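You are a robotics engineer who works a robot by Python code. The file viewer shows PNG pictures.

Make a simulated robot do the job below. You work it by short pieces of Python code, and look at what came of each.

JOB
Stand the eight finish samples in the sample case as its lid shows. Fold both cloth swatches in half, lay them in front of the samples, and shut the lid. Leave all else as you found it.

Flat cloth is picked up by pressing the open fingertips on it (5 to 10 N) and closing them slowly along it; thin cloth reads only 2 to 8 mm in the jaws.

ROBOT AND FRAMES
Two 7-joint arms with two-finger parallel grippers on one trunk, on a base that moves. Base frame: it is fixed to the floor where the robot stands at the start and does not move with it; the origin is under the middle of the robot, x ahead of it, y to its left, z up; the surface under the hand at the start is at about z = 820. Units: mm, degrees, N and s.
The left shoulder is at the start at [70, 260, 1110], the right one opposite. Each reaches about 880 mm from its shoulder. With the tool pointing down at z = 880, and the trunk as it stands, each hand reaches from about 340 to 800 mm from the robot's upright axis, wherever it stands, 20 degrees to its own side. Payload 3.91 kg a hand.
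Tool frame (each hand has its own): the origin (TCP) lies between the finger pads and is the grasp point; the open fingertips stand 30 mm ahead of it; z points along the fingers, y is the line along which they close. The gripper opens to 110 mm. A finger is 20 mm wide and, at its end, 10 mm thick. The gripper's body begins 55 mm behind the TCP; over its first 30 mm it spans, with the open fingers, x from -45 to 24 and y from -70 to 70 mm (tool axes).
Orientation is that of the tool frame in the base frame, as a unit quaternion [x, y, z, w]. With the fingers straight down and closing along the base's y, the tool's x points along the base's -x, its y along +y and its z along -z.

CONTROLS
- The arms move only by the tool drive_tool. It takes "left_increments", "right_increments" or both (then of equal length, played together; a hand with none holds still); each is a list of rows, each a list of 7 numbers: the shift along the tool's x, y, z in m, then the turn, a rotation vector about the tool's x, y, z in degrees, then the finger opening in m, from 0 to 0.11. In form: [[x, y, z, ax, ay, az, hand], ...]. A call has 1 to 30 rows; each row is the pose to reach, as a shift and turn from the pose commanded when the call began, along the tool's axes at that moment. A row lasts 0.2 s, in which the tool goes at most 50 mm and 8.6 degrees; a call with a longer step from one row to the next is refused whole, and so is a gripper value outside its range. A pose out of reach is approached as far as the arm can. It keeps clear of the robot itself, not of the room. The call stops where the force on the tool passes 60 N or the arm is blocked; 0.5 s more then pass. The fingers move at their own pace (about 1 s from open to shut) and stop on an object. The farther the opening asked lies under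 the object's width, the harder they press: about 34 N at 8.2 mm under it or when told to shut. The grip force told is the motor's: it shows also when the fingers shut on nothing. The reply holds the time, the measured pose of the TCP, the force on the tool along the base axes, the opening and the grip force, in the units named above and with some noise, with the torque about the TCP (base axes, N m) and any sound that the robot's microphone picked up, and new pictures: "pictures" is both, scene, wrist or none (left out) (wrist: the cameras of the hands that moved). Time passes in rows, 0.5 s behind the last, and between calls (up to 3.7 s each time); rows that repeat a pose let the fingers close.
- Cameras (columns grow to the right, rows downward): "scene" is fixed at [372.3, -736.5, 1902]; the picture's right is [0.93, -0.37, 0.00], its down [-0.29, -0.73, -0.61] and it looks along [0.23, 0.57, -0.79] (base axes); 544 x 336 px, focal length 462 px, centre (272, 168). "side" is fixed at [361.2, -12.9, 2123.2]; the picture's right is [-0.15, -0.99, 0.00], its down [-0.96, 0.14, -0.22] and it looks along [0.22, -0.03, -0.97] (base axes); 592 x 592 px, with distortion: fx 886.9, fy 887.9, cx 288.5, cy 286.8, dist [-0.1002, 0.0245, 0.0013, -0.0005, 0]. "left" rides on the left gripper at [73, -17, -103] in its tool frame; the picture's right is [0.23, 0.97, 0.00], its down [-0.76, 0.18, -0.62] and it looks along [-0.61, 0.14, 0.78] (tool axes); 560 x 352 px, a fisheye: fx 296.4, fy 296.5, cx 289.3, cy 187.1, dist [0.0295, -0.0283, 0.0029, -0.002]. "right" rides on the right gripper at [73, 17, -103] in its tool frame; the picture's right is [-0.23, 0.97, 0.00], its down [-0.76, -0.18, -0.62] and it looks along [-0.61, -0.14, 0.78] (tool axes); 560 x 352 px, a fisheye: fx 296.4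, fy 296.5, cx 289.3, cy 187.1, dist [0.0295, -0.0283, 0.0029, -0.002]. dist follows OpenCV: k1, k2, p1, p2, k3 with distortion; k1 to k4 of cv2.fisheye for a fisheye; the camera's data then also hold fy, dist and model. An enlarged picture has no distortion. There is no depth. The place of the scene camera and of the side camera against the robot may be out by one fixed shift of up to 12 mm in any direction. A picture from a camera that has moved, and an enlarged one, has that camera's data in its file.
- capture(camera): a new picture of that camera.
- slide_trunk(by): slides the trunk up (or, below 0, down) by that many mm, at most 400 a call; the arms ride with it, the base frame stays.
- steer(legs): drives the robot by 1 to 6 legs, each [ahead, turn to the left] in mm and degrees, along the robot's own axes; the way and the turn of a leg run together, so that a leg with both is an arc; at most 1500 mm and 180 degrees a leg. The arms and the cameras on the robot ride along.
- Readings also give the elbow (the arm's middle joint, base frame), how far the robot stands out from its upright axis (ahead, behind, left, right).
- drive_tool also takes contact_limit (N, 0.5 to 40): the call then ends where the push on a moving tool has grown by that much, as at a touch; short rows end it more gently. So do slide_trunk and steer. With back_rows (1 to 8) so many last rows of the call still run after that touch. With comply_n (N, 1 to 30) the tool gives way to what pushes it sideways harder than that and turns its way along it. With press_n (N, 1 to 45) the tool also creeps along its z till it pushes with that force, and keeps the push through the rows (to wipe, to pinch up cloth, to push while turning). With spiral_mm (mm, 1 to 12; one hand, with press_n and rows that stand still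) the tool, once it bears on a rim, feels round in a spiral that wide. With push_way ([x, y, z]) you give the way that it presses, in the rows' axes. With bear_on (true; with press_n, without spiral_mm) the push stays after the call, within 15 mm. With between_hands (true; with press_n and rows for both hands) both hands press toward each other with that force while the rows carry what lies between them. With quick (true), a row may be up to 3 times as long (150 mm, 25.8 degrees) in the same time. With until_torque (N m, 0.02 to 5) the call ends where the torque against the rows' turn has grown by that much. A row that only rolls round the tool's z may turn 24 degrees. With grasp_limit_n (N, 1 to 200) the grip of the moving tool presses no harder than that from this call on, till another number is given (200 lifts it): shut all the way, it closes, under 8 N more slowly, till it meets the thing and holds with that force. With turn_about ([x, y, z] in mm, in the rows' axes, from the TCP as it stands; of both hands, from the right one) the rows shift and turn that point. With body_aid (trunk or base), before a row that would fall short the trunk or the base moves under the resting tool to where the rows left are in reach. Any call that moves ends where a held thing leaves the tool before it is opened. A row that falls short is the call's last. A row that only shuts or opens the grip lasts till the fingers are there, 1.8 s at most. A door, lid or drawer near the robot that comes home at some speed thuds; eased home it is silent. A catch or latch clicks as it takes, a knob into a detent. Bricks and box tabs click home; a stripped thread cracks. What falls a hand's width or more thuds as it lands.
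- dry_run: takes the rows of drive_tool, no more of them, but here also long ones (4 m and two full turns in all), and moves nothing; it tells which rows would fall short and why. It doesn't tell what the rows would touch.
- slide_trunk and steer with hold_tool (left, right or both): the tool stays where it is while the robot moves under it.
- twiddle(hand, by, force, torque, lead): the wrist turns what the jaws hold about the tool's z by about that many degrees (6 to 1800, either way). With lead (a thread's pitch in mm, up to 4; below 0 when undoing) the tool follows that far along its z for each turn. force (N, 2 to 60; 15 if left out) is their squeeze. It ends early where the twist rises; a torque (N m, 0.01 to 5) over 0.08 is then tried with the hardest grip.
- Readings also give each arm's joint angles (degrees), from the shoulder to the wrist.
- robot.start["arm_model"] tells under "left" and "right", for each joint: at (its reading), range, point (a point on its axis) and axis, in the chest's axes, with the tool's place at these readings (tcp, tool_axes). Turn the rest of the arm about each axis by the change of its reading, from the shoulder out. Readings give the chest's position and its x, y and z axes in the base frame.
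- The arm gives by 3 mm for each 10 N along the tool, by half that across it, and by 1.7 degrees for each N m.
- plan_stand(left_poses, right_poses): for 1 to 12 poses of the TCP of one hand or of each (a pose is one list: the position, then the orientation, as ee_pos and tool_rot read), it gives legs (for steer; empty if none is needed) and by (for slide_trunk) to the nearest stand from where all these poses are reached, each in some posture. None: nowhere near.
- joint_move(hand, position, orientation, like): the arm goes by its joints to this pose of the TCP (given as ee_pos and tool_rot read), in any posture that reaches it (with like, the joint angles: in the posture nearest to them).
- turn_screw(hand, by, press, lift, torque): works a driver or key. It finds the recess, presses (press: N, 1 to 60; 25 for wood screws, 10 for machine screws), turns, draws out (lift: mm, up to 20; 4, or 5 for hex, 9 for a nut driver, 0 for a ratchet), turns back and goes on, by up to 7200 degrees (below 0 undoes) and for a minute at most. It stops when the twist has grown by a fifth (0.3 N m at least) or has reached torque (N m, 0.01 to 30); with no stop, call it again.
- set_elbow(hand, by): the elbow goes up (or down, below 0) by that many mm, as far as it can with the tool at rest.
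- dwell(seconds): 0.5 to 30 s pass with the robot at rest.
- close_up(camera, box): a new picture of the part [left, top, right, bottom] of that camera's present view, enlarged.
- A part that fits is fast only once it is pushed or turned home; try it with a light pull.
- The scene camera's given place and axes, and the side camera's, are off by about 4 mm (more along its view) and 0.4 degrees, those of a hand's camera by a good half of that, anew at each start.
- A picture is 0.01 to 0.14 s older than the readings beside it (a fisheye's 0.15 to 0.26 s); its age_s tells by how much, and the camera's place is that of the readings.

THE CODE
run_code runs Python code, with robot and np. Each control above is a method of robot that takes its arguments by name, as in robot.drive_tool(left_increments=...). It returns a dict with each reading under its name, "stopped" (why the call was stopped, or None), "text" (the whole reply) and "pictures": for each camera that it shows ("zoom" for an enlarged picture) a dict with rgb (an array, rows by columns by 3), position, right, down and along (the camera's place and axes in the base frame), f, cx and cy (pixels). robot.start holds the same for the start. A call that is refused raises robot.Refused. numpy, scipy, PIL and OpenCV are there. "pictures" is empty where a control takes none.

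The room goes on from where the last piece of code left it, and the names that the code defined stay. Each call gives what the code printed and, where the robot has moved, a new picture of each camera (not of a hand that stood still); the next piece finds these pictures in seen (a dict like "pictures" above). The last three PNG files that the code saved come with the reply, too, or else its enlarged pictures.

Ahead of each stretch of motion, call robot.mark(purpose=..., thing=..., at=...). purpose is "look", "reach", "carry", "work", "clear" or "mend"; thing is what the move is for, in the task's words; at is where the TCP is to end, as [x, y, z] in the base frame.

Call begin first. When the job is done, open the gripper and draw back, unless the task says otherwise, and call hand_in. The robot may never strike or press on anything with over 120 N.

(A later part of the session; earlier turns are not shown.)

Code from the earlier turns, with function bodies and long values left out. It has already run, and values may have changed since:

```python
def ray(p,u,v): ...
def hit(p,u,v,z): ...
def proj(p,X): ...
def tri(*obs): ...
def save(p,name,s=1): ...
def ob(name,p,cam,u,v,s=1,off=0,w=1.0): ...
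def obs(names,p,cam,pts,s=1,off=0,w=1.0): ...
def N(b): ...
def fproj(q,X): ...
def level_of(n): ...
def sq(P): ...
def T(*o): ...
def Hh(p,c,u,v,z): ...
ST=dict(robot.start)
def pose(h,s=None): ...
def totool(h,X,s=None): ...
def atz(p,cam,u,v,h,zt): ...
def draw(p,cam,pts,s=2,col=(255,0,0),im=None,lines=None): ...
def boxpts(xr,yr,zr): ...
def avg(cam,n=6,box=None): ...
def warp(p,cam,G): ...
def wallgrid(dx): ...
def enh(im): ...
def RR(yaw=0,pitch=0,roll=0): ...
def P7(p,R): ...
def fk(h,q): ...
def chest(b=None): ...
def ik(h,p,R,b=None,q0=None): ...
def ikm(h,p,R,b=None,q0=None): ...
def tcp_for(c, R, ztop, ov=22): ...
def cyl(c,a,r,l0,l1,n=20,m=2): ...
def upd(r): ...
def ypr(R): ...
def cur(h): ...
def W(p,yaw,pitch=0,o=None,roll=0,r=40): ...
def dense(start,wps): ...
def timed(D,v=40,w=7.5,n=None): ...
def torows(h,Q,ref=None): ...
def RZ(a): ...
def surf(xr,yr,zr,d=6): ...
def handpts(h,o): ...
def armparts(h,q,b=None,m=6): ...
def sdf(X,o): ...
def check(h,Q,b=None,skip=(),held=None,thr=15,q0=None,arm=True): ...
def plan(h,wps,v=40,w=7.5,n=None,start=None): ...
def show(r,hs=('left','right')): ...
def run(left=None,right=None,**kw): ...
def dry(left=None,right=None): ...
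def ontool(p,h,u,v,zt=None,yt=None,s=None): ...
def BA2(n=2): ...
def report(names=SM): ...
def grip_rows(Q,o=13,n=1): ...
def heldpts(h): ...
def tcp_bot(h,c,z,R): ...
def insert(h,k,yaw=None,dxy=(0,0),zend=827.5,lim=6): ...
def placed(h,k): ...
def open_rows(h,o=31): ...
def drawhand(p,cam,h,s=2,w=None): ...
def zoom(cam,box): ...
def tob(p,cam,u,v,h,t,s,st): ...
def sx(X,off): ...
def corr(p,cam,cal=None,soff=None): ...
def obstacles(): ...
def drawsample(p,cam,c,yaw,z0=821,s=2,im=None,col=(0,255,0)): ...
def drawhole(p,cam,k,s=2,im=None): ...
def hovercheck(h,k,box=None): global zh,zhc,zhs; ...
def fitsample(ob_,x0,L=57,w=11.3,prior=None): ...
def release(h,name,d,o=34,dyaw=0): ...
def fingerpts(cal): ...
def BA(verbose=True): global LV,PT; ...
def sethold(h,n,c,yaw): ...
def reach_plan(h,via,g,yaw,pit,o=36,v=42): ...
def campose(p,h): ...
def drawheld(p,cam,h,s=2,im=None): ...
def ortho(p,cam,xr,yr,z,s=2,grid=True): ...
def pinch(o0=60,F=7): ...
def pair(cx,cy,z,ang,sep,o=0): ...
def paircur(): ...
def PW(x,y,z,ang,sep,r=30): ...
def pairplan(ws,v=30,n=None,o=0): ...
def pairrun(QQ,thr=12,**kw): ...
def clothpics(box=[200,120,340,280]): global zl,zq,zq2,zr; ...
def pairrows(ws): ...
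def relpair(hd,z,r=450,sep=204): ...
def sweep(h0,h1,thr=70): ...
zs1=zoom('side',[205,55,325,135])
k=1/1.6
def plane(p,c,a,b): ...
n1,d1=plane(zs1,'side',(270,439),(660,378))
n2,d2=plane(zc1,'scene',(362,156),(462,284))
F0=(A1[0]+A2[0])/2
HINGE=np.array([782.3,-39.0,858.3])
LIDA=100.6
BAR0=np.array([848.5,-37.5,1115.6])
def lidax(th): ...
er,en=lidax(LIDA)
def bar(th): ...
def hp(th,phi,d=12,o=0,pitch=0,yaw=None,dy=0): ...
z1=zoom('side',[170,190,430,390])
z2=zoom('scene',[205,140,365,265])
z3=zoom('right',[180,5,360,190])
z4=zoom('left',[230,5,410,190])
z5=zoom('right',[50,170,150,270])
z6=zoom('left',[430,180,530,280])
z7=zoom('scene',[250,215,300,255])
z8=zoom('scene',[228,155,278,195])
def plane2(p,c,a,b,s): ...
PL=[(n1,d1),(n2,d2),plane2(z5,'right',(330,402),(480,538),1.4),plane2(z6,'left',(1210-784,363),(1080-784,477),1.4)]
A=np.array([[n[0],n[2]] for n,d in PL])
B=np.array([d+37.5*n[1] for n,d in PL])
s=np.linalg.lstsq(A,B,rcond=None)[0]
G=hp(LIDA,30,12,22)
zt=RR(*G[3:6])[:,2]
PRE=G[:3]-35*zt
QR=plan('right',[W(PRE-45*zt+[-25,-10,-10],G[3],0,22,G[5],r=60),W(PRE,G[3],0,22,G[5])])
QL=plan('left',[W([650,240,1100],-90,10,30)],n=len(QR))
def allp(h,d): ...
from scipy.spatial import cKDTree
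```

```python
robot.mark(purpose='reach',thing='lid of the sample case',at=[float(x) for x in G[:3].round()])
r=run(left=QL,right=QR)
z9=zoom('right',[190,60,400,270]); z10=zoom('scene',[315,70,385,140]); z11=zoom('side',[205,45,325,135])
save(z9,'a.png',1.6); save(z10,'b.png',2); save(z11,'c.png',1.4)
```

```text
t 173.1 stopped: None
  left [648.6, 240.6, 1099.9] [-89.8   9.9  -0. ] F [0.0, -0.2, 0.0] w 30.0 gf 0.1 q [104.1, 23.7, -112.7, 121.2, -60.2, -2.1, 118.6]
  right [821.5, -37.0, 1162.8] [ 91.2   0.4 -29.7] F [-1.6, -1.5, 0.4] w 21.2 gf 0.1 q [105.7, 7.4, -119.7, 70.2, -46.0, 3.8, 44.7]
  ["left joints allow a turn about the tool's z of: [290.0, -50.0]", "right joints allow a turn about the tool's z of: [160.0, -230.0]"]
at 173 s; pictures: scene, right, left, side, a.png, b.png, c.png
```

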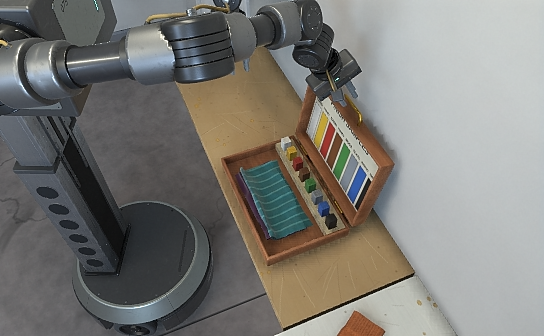

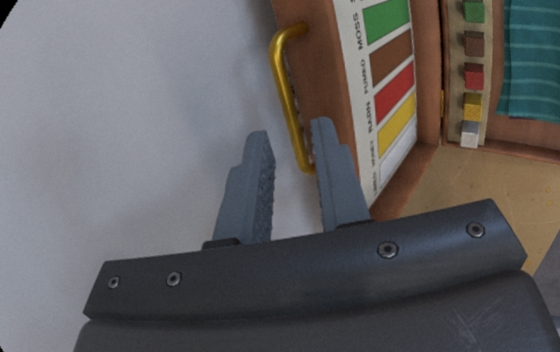

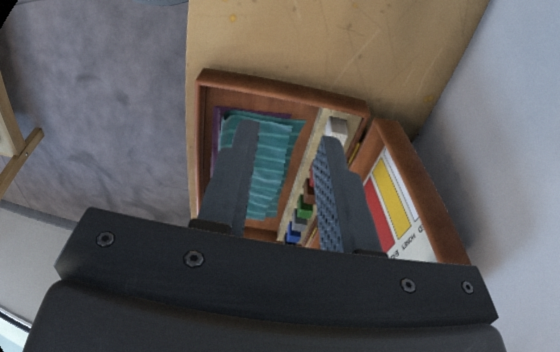

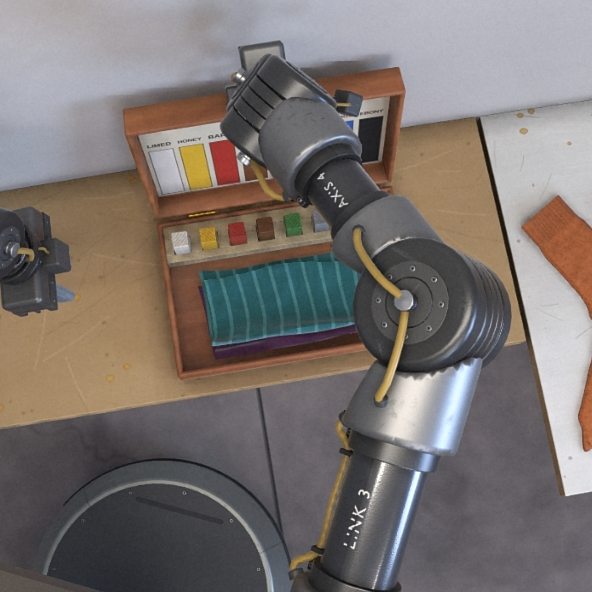

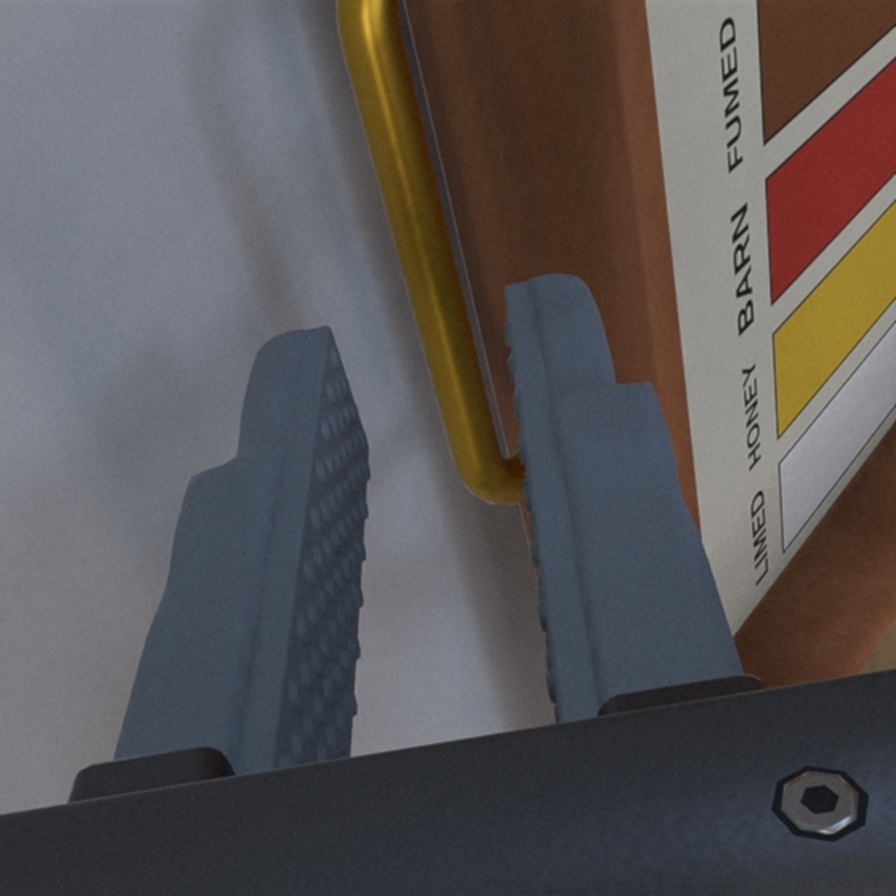

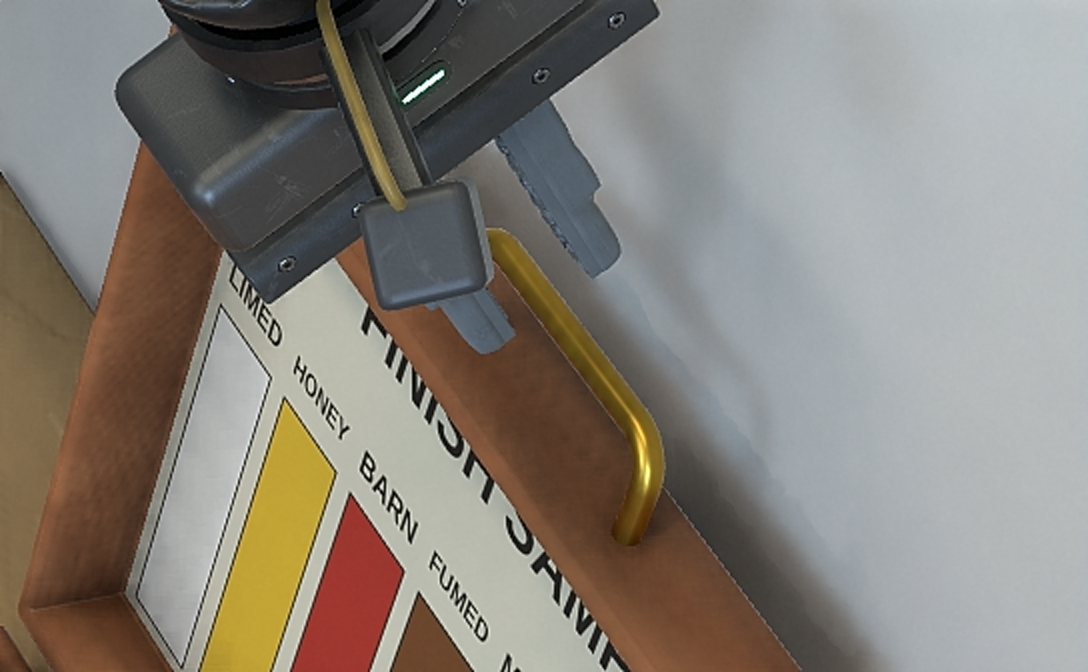

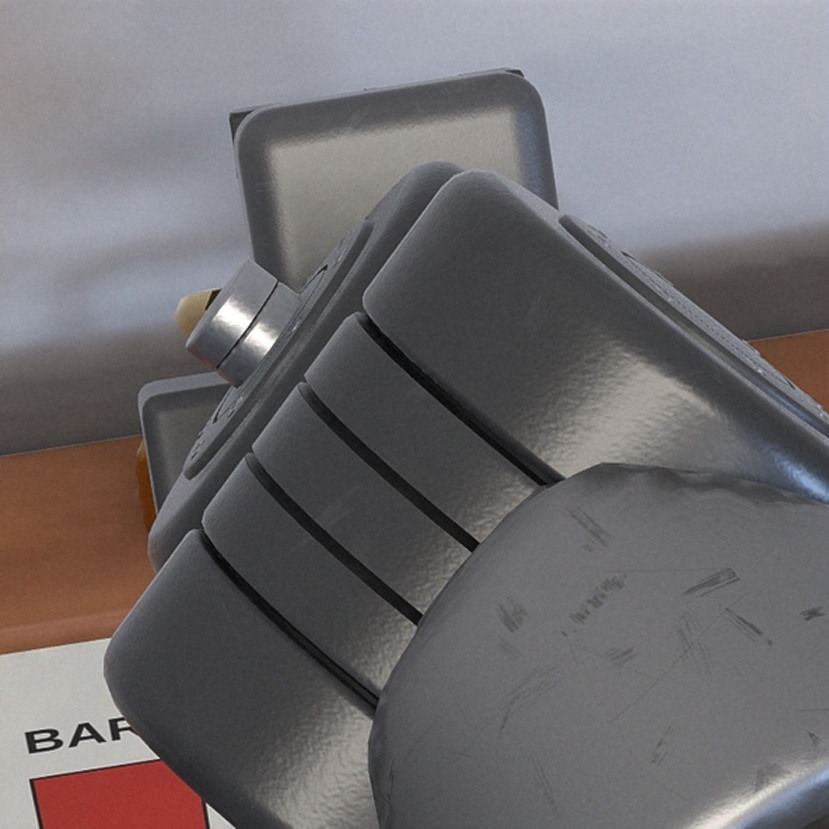

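```python
z12=zoom('right',[240,10,350,190]); save(z12,'a.png',1.8)
PL2=PL+[plane2(z9,'right',(381,100),(474,440),1.6)]
A=np.array([[n[0],n[2]] for n,d in PL2]); B=np.array([d+37.5*n[1] for n,d in PL2]); w=np.array([.5,.5,1,1,2])
s=np.linalg.lstsq(A*w[:,None],B*w,rcond=None)[0]; print('bar',s,A@s-B)
for n,d in PL2: s_=(d-n@F0)/(n@er); print('standoff',round(s_,1),(F0+s_*er).round(1),n.round(2))
P,R=pose('right'); print('in tool',R.T@(np.array([s[0],-37.5,s[1]])-P),R.T@(BAR0-P))
```

```text
bar [ 845.99070494 1120.51471934] [ 0.01544513 -0.20897664  0.95825763  0.90714134 -0.0254137 ]
standoff 27.5 [ 848.5  -37.4 1115.4] [-0.9  -0.02 -0.43]
standoff 28.2 [ 848.6  -37.4 1116.1] [-0.84 -0.03 -0.54]
standoff 29.5 [ 848.8  -37.4 1117.4] [0.57 0.01 0.82]
standoff 31.6 [ 849.2  -37.4 1119.4] [-0.56 -0.   -0.83]
standoff 28.9 [ 848.7  -37.4 1116.8] [0.81 0.04 0.59]
in tool [ 1.30577638 -0.33718127 48.84947129] [ 1.39155589 -0.08445577 54.36125863]
at 173 s; pictures: a.png
```

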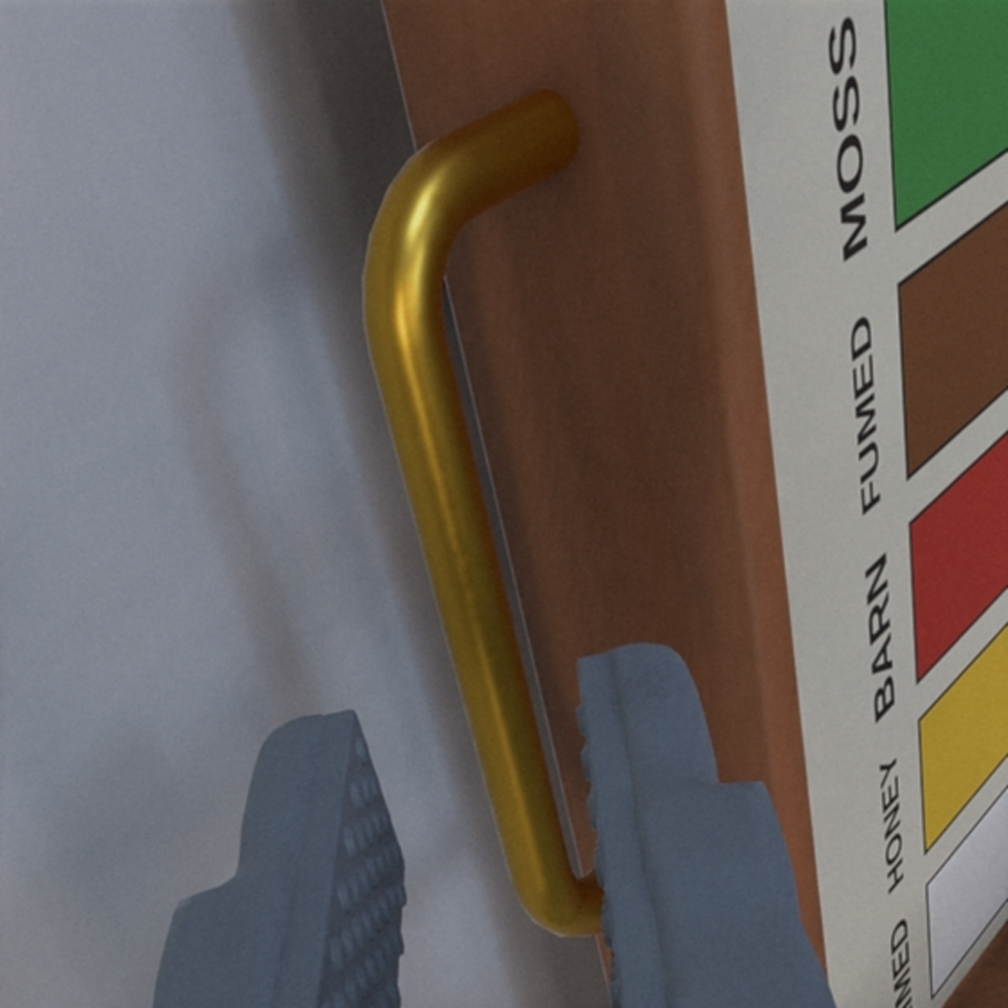

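```python
BAR0=np.array([848.7,-37.5,1117.3]); er,en=lidax(LIDA); br,bn=(BAR0-HINGE)@er,(BAR0-HINGE)@en; print(br,bn)
G=hp(LIDA,30,13,22)
Q=plan('right',[W(G[:3],G[3],0,22,G[5])],v=18); Q=grip_rows(np.vstack([Q,Q[-1:]]),0)
print(Q.round(1))
robot.mark(purpose='reach',thing='lid of the sample case',at=[float(x) for x in G[:3].round()])
r=run(right=Q,grasp_limit_n=15)
z9=zoom('right',[190,40,400,250]); z10=zoom('scene',[315,70,385,140])
save(z9,'a.png',1.6); save(z10,'b.png',2)
```

```text
266.79770271219365 17.639952394481906
[[ 825.   -37.2 1157.1   91.2    0.3  -29.7   22. ]
 [ 832.   -37.5 1145.6   91.2    0.2  -29.9   22. ]
 [ 837.5  -37.7 1136.5   91.2    0.1  -30.    22. ]
 [ 840.2  -37.8 1132.    91.2    0.   -30.    22. ]
 [ 840.2  -37.8 1132.    91.2    0.   -30.    22. ]
 [ 840.2  -37.8 1132.    91.2    0.   -30.     0. ]]
t 175.6 stopped: None
  right [839.7, -37.2, 1130.9] [ 90.8   0.3 -30.3] F [-4.4, -0.4, 0.6] w 7.6 gf 21.1 q [101.3, 4.7, -120.7, 63.5, -43.6, 3.7, 42.2]
  ["right joints allow a turn about the tool's z of: [310.0, -230.0]"]
at 176 s; pictures: scene, right, side, a.png, b.png
```

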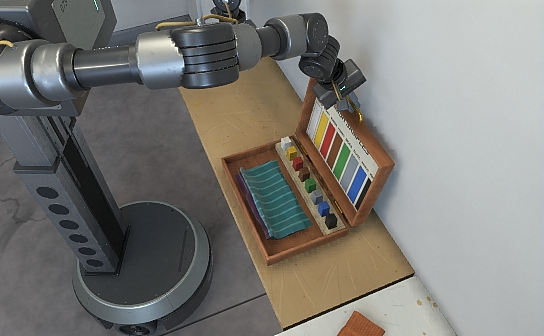

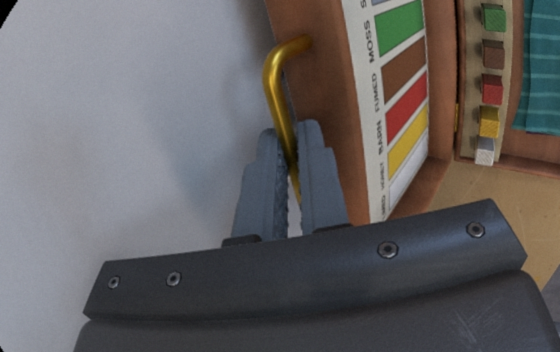

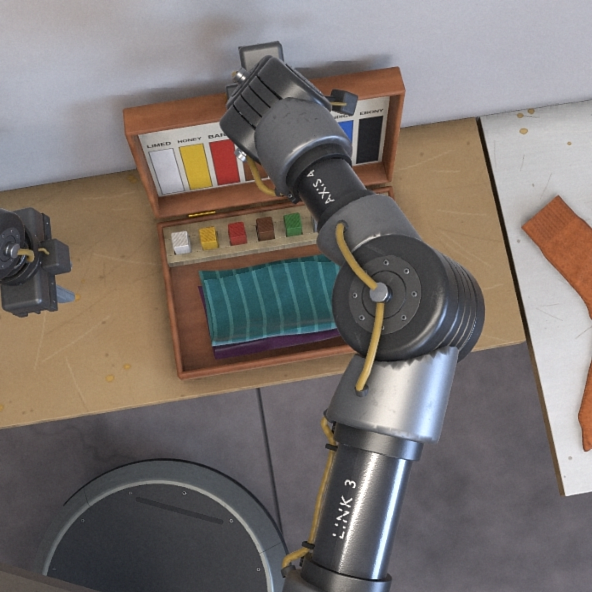

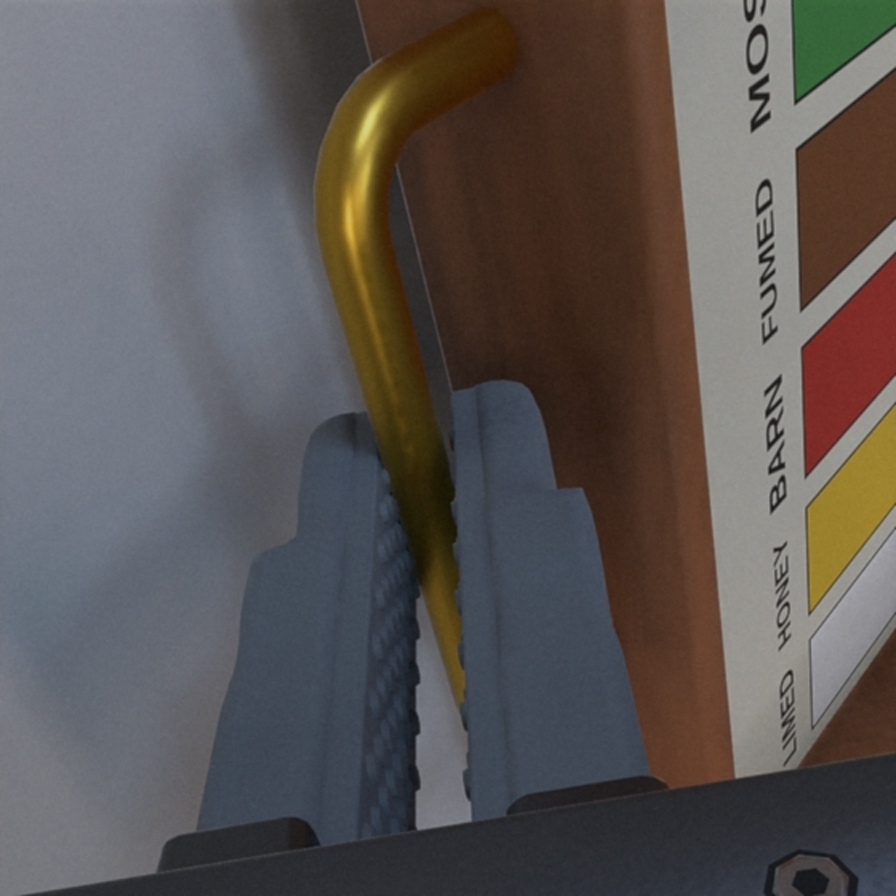

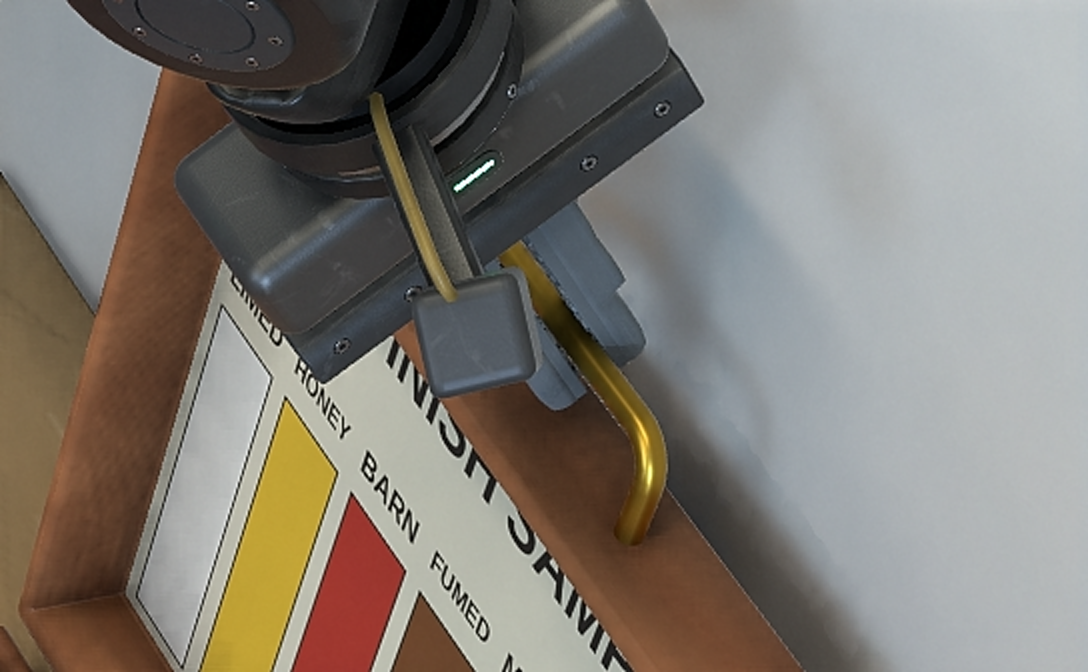

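```python
PHE=58
def arcpose(th): return hp(th,30+(PHE-30)*(1-th/LIDA),13,0)
def arcrows(t0,t1,n,a=2.2,b=2.8):
    k=np.arange(n);vel=np.minimum(1,np.minimum((k+1)/a,(n-k)/b));c=np.cumsum(vel)/vel.sum()
    return np.array([arcpose(t0+(t1-t0)*x) for x in c])
Qall=arcrows(LIDA,0,22)
check('right',Qall,thr=25,skip=[k for k in obstacles() if k.startswith(('lid','handle'))]); dry(right=Qall)
Q=arcrows(LIDA,55,11); print(Q.round(1))
robot.mark(purpose='work',thing='lid of the sample case',at=[float(x) for x in arcpose(0)[:3].round()])
```

```text
right rows 22 joint margin (13, 4, 13) near: {('tip', 'caseF'): (23.5, 21)}
every row is in reach
[[ 830.1  -38.  1134.3   91.2    0.   -30.6    0. ]
 [ 809.6  -38.5 1137.7   91.2    0.   -31.8    0. ]
 [ 786.8  -38.9 1139.6   91.2    0.   -33.2    0. ]
 [ 763.9  -39.4 1139.5   91.2    0.   -34.5    0. ]
 [ 741.1  -39.8 1137.6   91.2    0.   -35.9    0. ]
 [ 718.5  -40.3 1133.8   91.2    0.   -37.2    0. ]
 [ 696.3  -40.7 1128.1   91.2    0.   -38.6    0. ]
 [ 674.7  -41.2 1120.6   91.2    0.   -39.9    0. ]
 [ 653.7  -41.6 1111.3   91.2    0.   -41.3    0. ]
 [ 639.3  -41.9 1103.6   91.2    0.   -42.2    0. ]
 [ 632.2  -42.  1099.5   91.2    0.   -42.7    0. ]]
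at 176 s; pictures: scene, side
```

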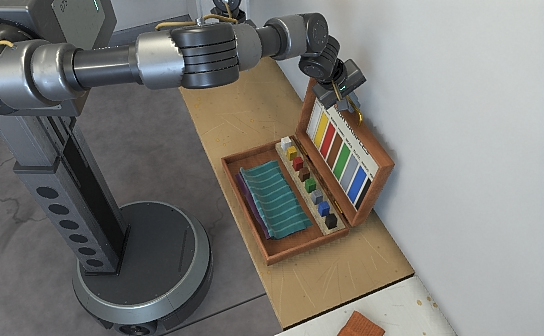

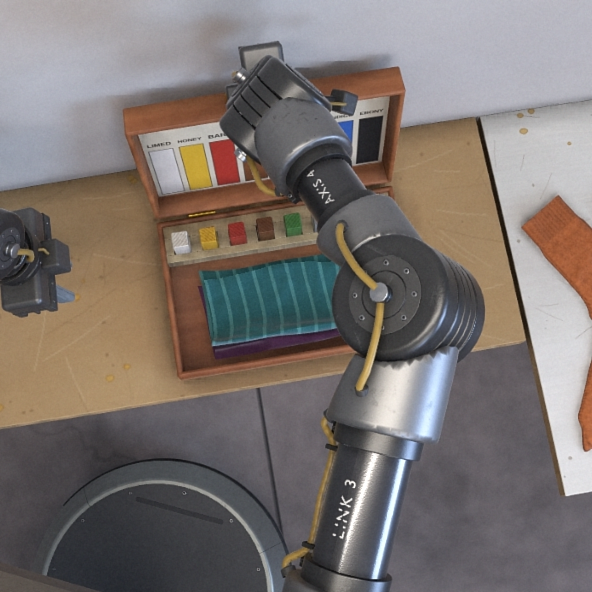

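```python
Q=arcrows(LIDA,72,8)
r=run(right=Q); print(r['right_torque'] if 'right_torque' in r else [k for k in r if 'torq' in k])
z9=zoom('right',[190,40,400,250]); save(z9,'a.png',1.6)
```

```text
t 177.7 stopped: None
  right [708.6, -40.7, 1131.4] [ 91.2   0.1 -37.9] F [-0.1, -0.2, -5.9] w 7.6 gf 21.0 q [106.4, 22.9, -121.1, 106.9, -41.1, -24.2, 54.4]
  ["right joints allow a turn about the tool's z of: [130.0, -230.0]"]
['left_wrist_torque', 'right_wrist_torque']
at 178 s; pictures: scene, right, side, a.png
```

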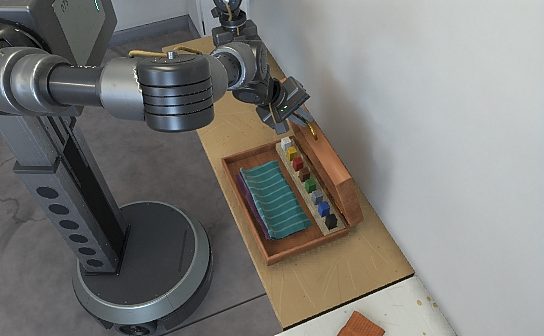

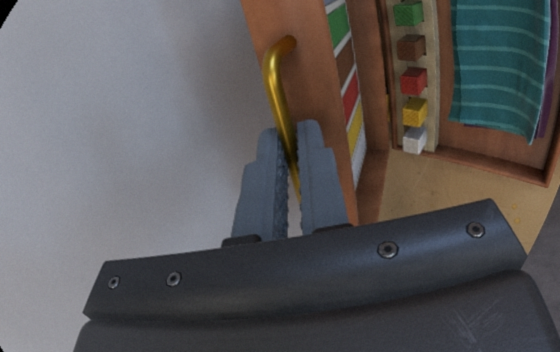

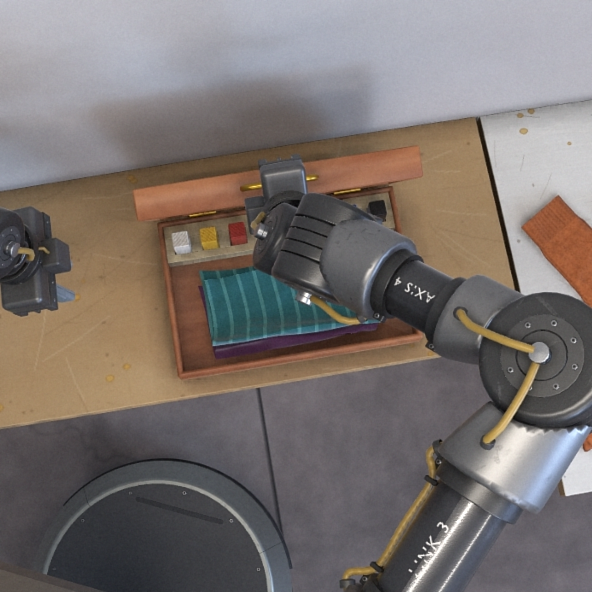

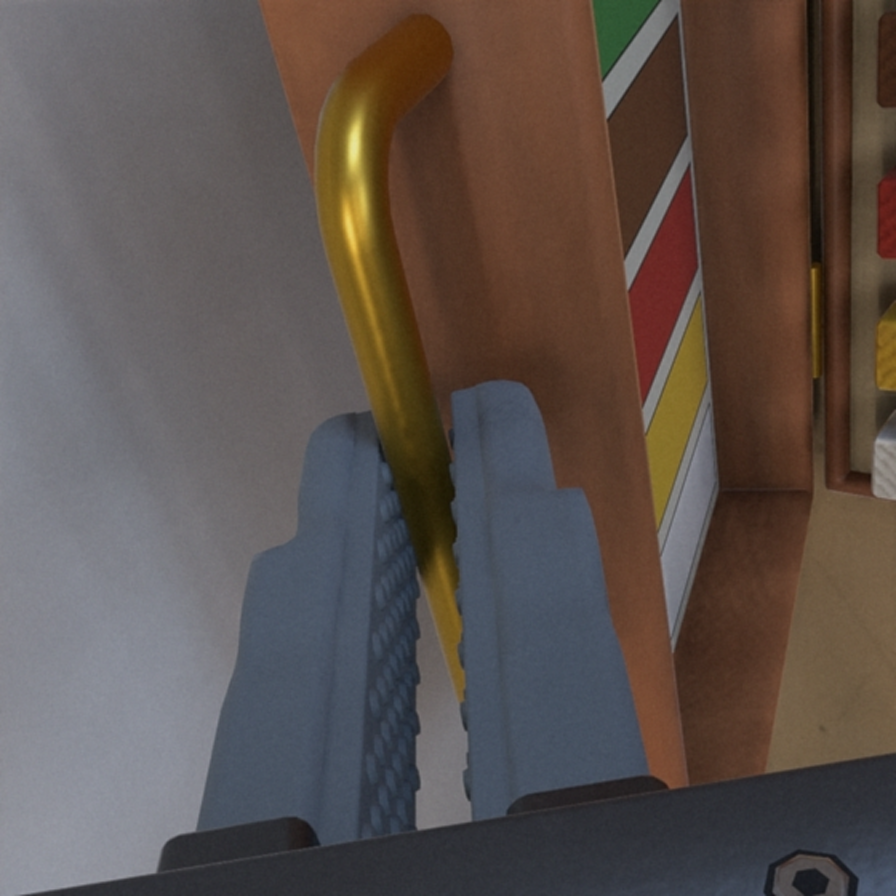

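```python
Q=arcrows(72,4,16,b=3.5)
ths=np.linspace(0,1,16)
for i,q in enumerate(Q):
    v=HINGE-q[:3]; v[1]=0; q[:3]+=v/np.linalg.norm(v)*min(1,(i+1)/3)*1.2
r=run(right=Q)
z9=zoom('right',[190,40,400,250]); save(z9,'a.png',1.6)
z10=zoom('scene',[200,120,380,280]); save(z10,'b.png',2.4)
```

```text
t 181.4 stopped: None
  right [500.6, -45.2, 905.3] [ 92.1  -0.7 -56.5] F [-3.5, 2.6, -0.8] w 7.6 gf 20.6 q [41.3, 45.9, -116.8, 115.6, 51.7, -41.3, -45.7]
  ["right joints allow a turn about the tool's z of: [220.0, -130.0]"]
at 181 s; pictures: scene, right, side, a.png, b.png
```

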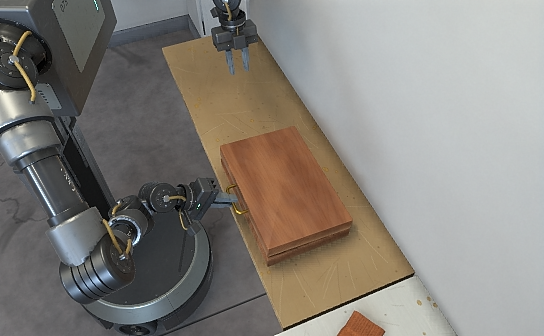

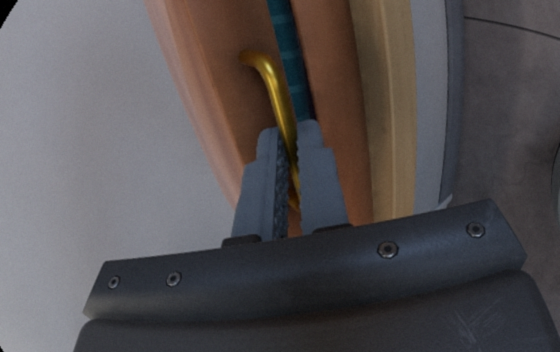

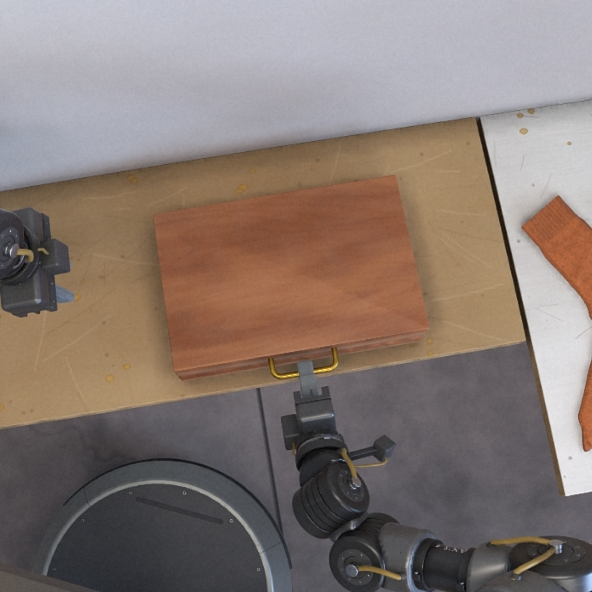

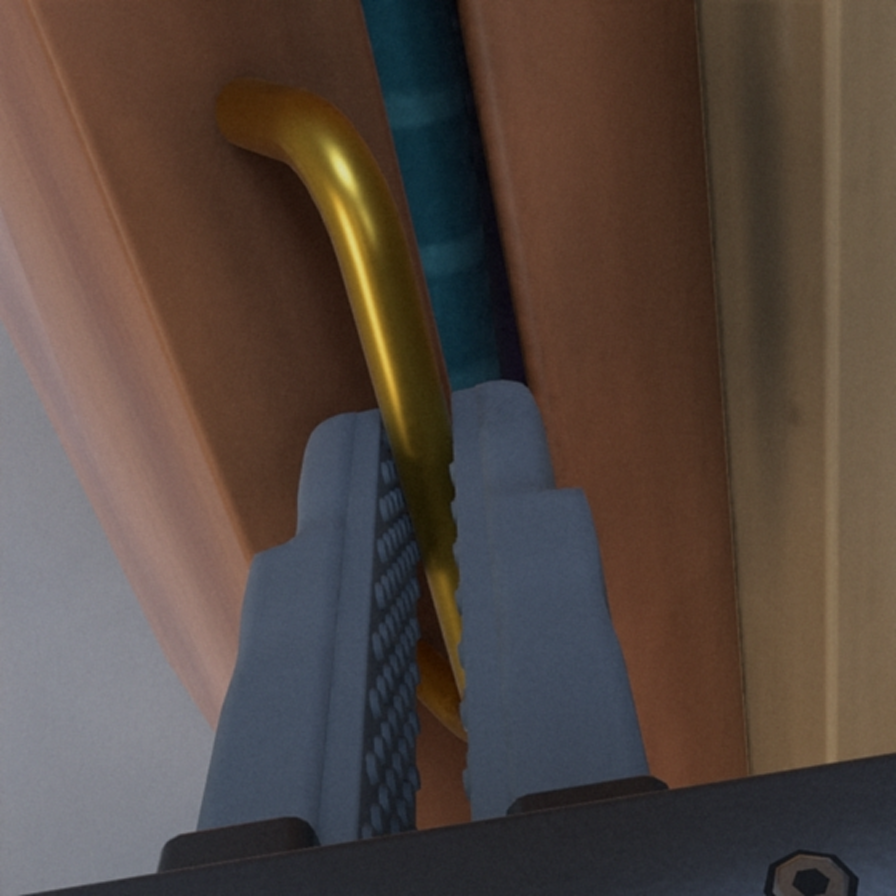

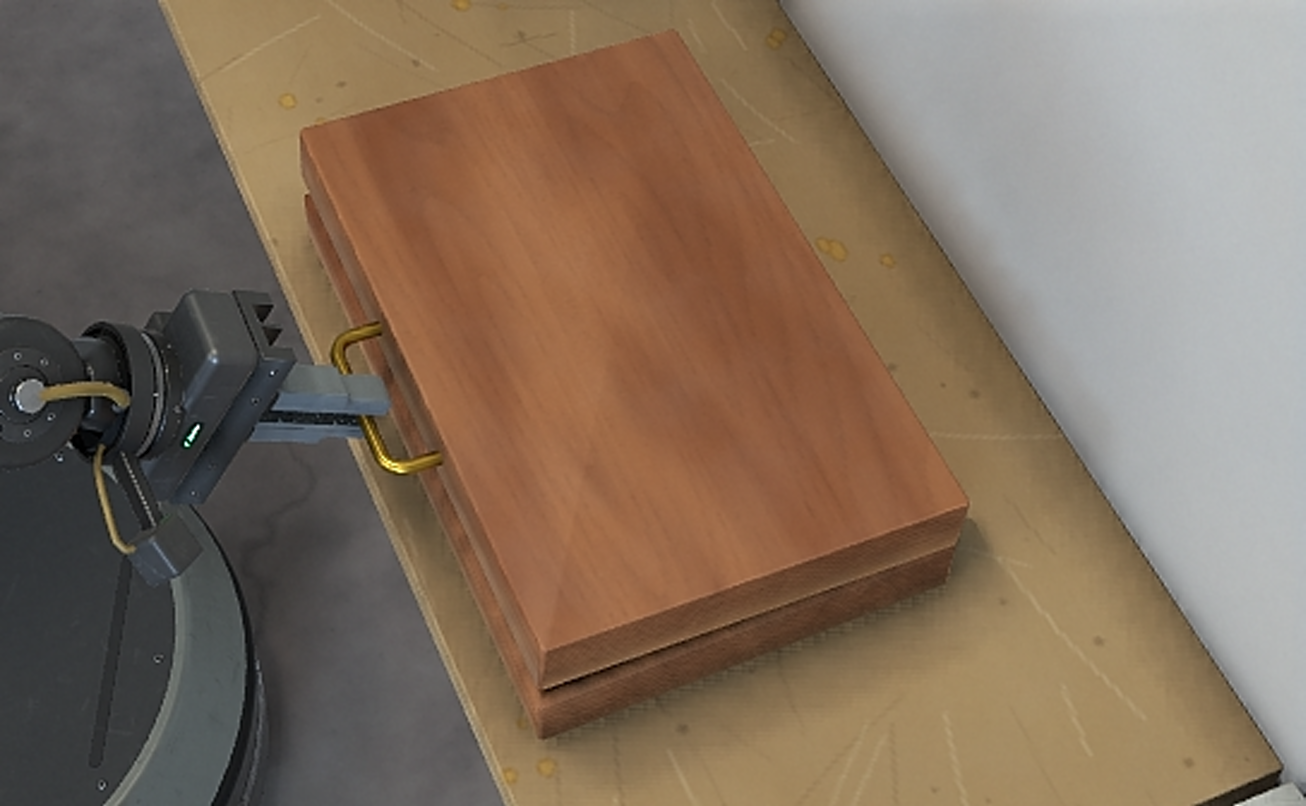

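```python
c=cur('right'); print(ST.get('right_elbow'))
Q=[]
for dz in(4,9,13,16,18,20,22,24):
    q=c.copy(); q[2]-=dz; q[0]-=0.5*min(1,dz/16); q[3]=c[3]+(91.3-c[3])*min(1,dz/12); q[4]=c[4]*(1-min(1,dz/12)); q[6]=0; Q.append(q)
r=run(right=np.array(Q),contact_limit=9)
z9=zoom('right',[190,40,400,250]); save(z9,'a.png',1.6)
z10=zoom('scene',[200,120,380,280]); save(z10,'b.png',2.4)
```

```text
[213.0, -267.0, 1147.0]
t 183.5 stopped: stopped in row 8 (right hand): the force on the tool changed by as much as was asked; the commanded pose now lies on the row's line, as far along as the tool got
  right [498.9, -45.4, 888.3] [ 91.8  -0.4 -56.9] F [-3.0, 2.3, 0.6] w 7.6 gf 20.9 q [39.7, 45.0, -116.5, 112.2, 51.5, -38.9, -44.1]
  ["right joints allow a turn about the tool's z of: [220.0, -130.0]", "stopped in row 8 (right hand): the force on the tool changed by as much as was asked; the commanded pose now lies on the row's line, as far along as the tool got"]
at 183 s; pictures: scene, right, side, a.png, b.png
```

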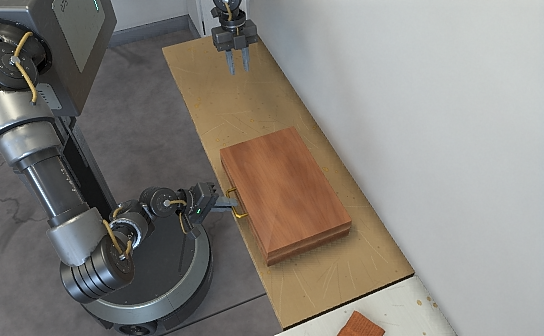

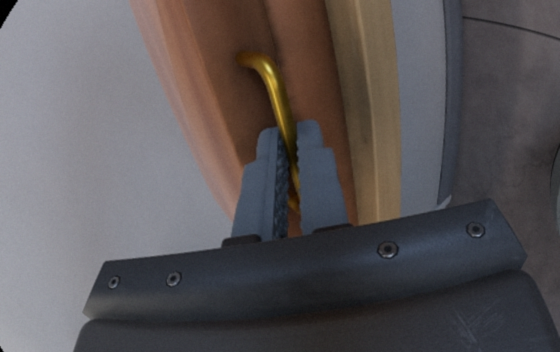

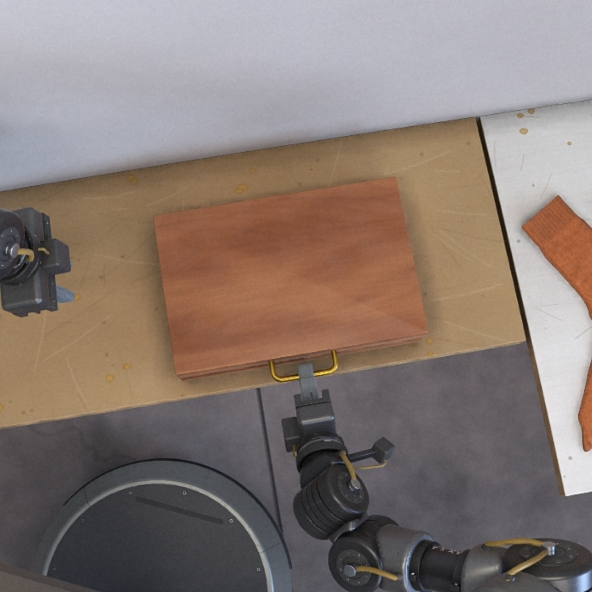

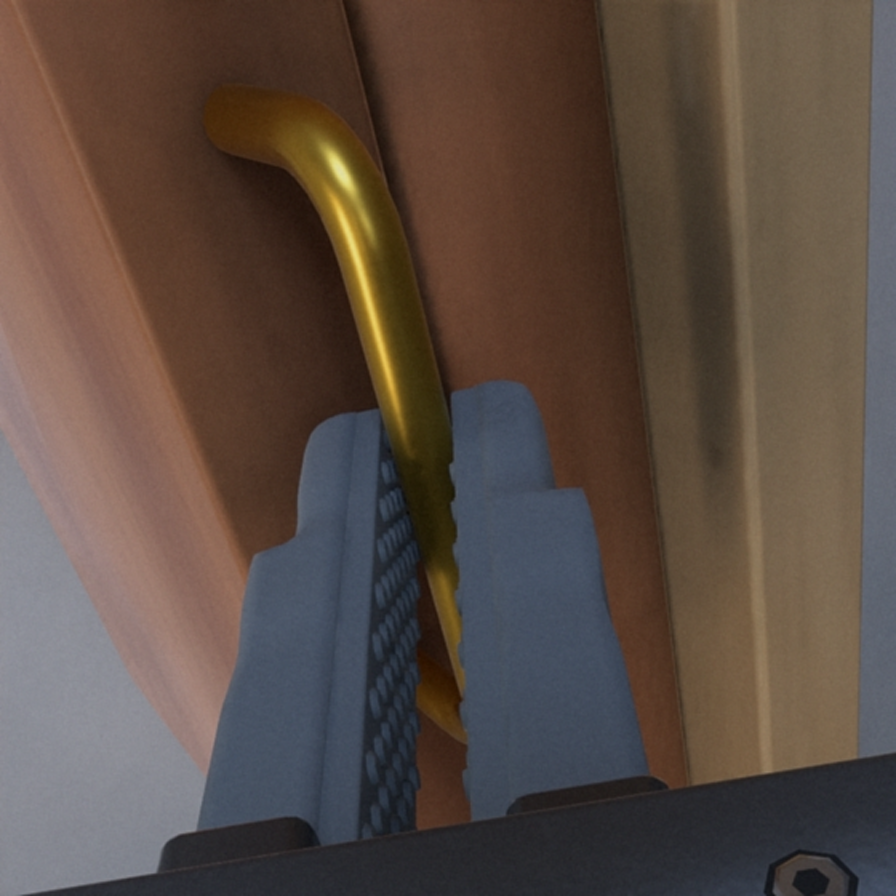

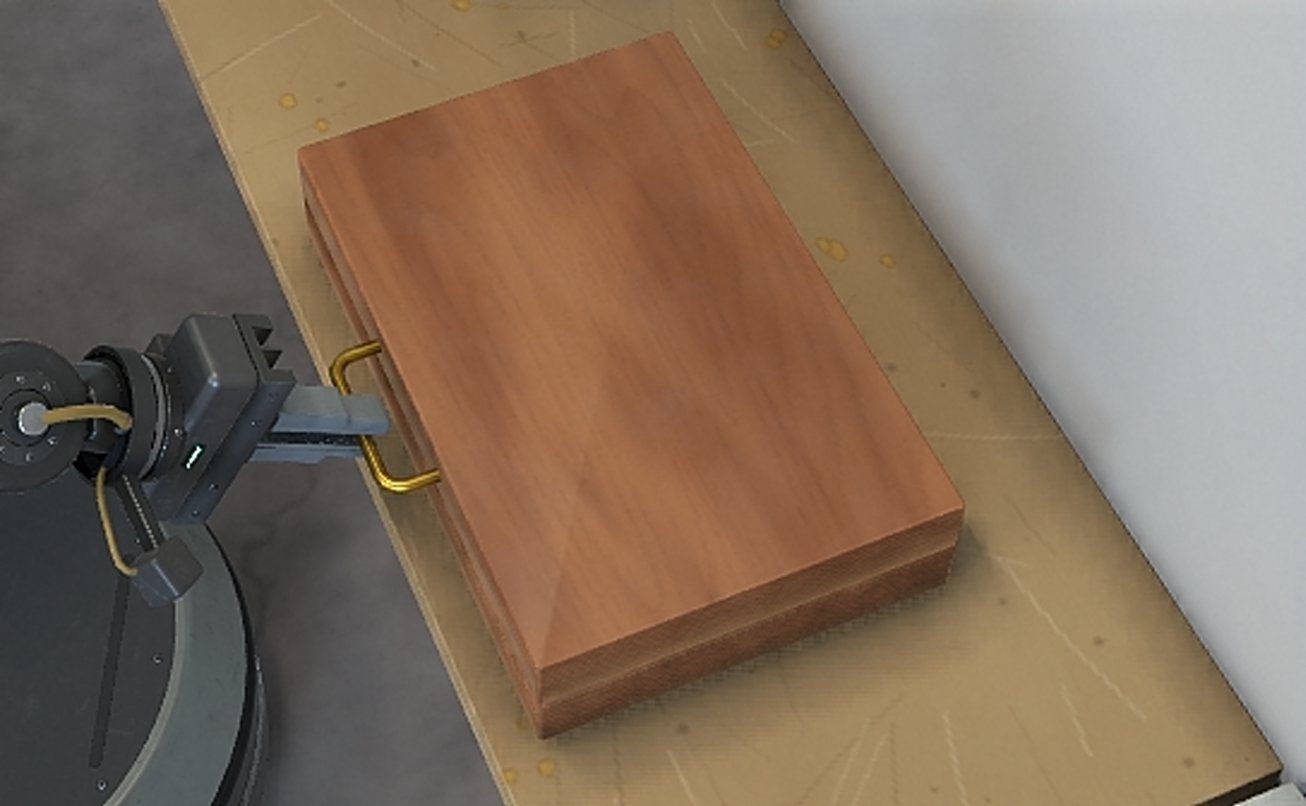

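```python
za=zoom('scene',[255,235,305,272]); zb=zoom('scene',[310,208,360,245])
save(np.vstack([za['rgb'],zb['rgb']]),'a.png',1.8)
zl=zoom('left',[170,40,390,200]); save(zl,'b.png',2)
zr=zoom('right',[190,0,340,100]); save(zr,'c.png',2)
print(r['text'])
```

```text
clock: 183.5
left_ee_pos: [648.4, 240.9, 1100.6]
left_tool_rot: [0.703, 0.706, -0.061, 0.061]
left_force: [0.3, 0.0, -0.3]
left_wrist_torque: [-0.01, 0.04, 0.0]
left_grip_width: 30.0
left_finger_force: 0.0
left_joint angles: [104.2, 23.6, -112.7, 121.0, -60.3, -1.9, 118.6]
left_elbow: [723.0, 492.0, 1446.0]
right_ee_pos: [498.9, -45.4, 888.3]
right_tool_rot: [0.63, -0.613, 0.334, -0.34]
right_force: [-3.0, 2.3, 0.6]
right_wrist_torque: [0.18, -0.15, 0.34]
right_grip_width: 7.6
right_finger_force: 20.9
right_joint angles: [39.7, 45.0, -116.5, 112.2, 51.5, -38.9, -44.1]
right_elbow: [212.0, -262.0, 1140.0]
right joints allow a turn about the tool's z of: [220.0, -130.0]
trunk travel left (down, up): [-880.0, 60.0]
robot x, y, heading: [183.7, 300.1, -22.9]
stands out: [510.0, 280.0, 460.0, 590.0]
chest position: [185.7, 301.7, 1369.3]
chest axes: [[0.9211, -0.3894, 0.0006], [0.3894, 0.9211, -0.0006], [-0.0004, 0.0008, 1.0]]
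stopped in row 8 (right hand): the force on the tool changed by as much as was asked; the commanded pose now lies on the row's line, as far along as the tool got
at 183 s; pictures: a.png, b.png, c.png
```

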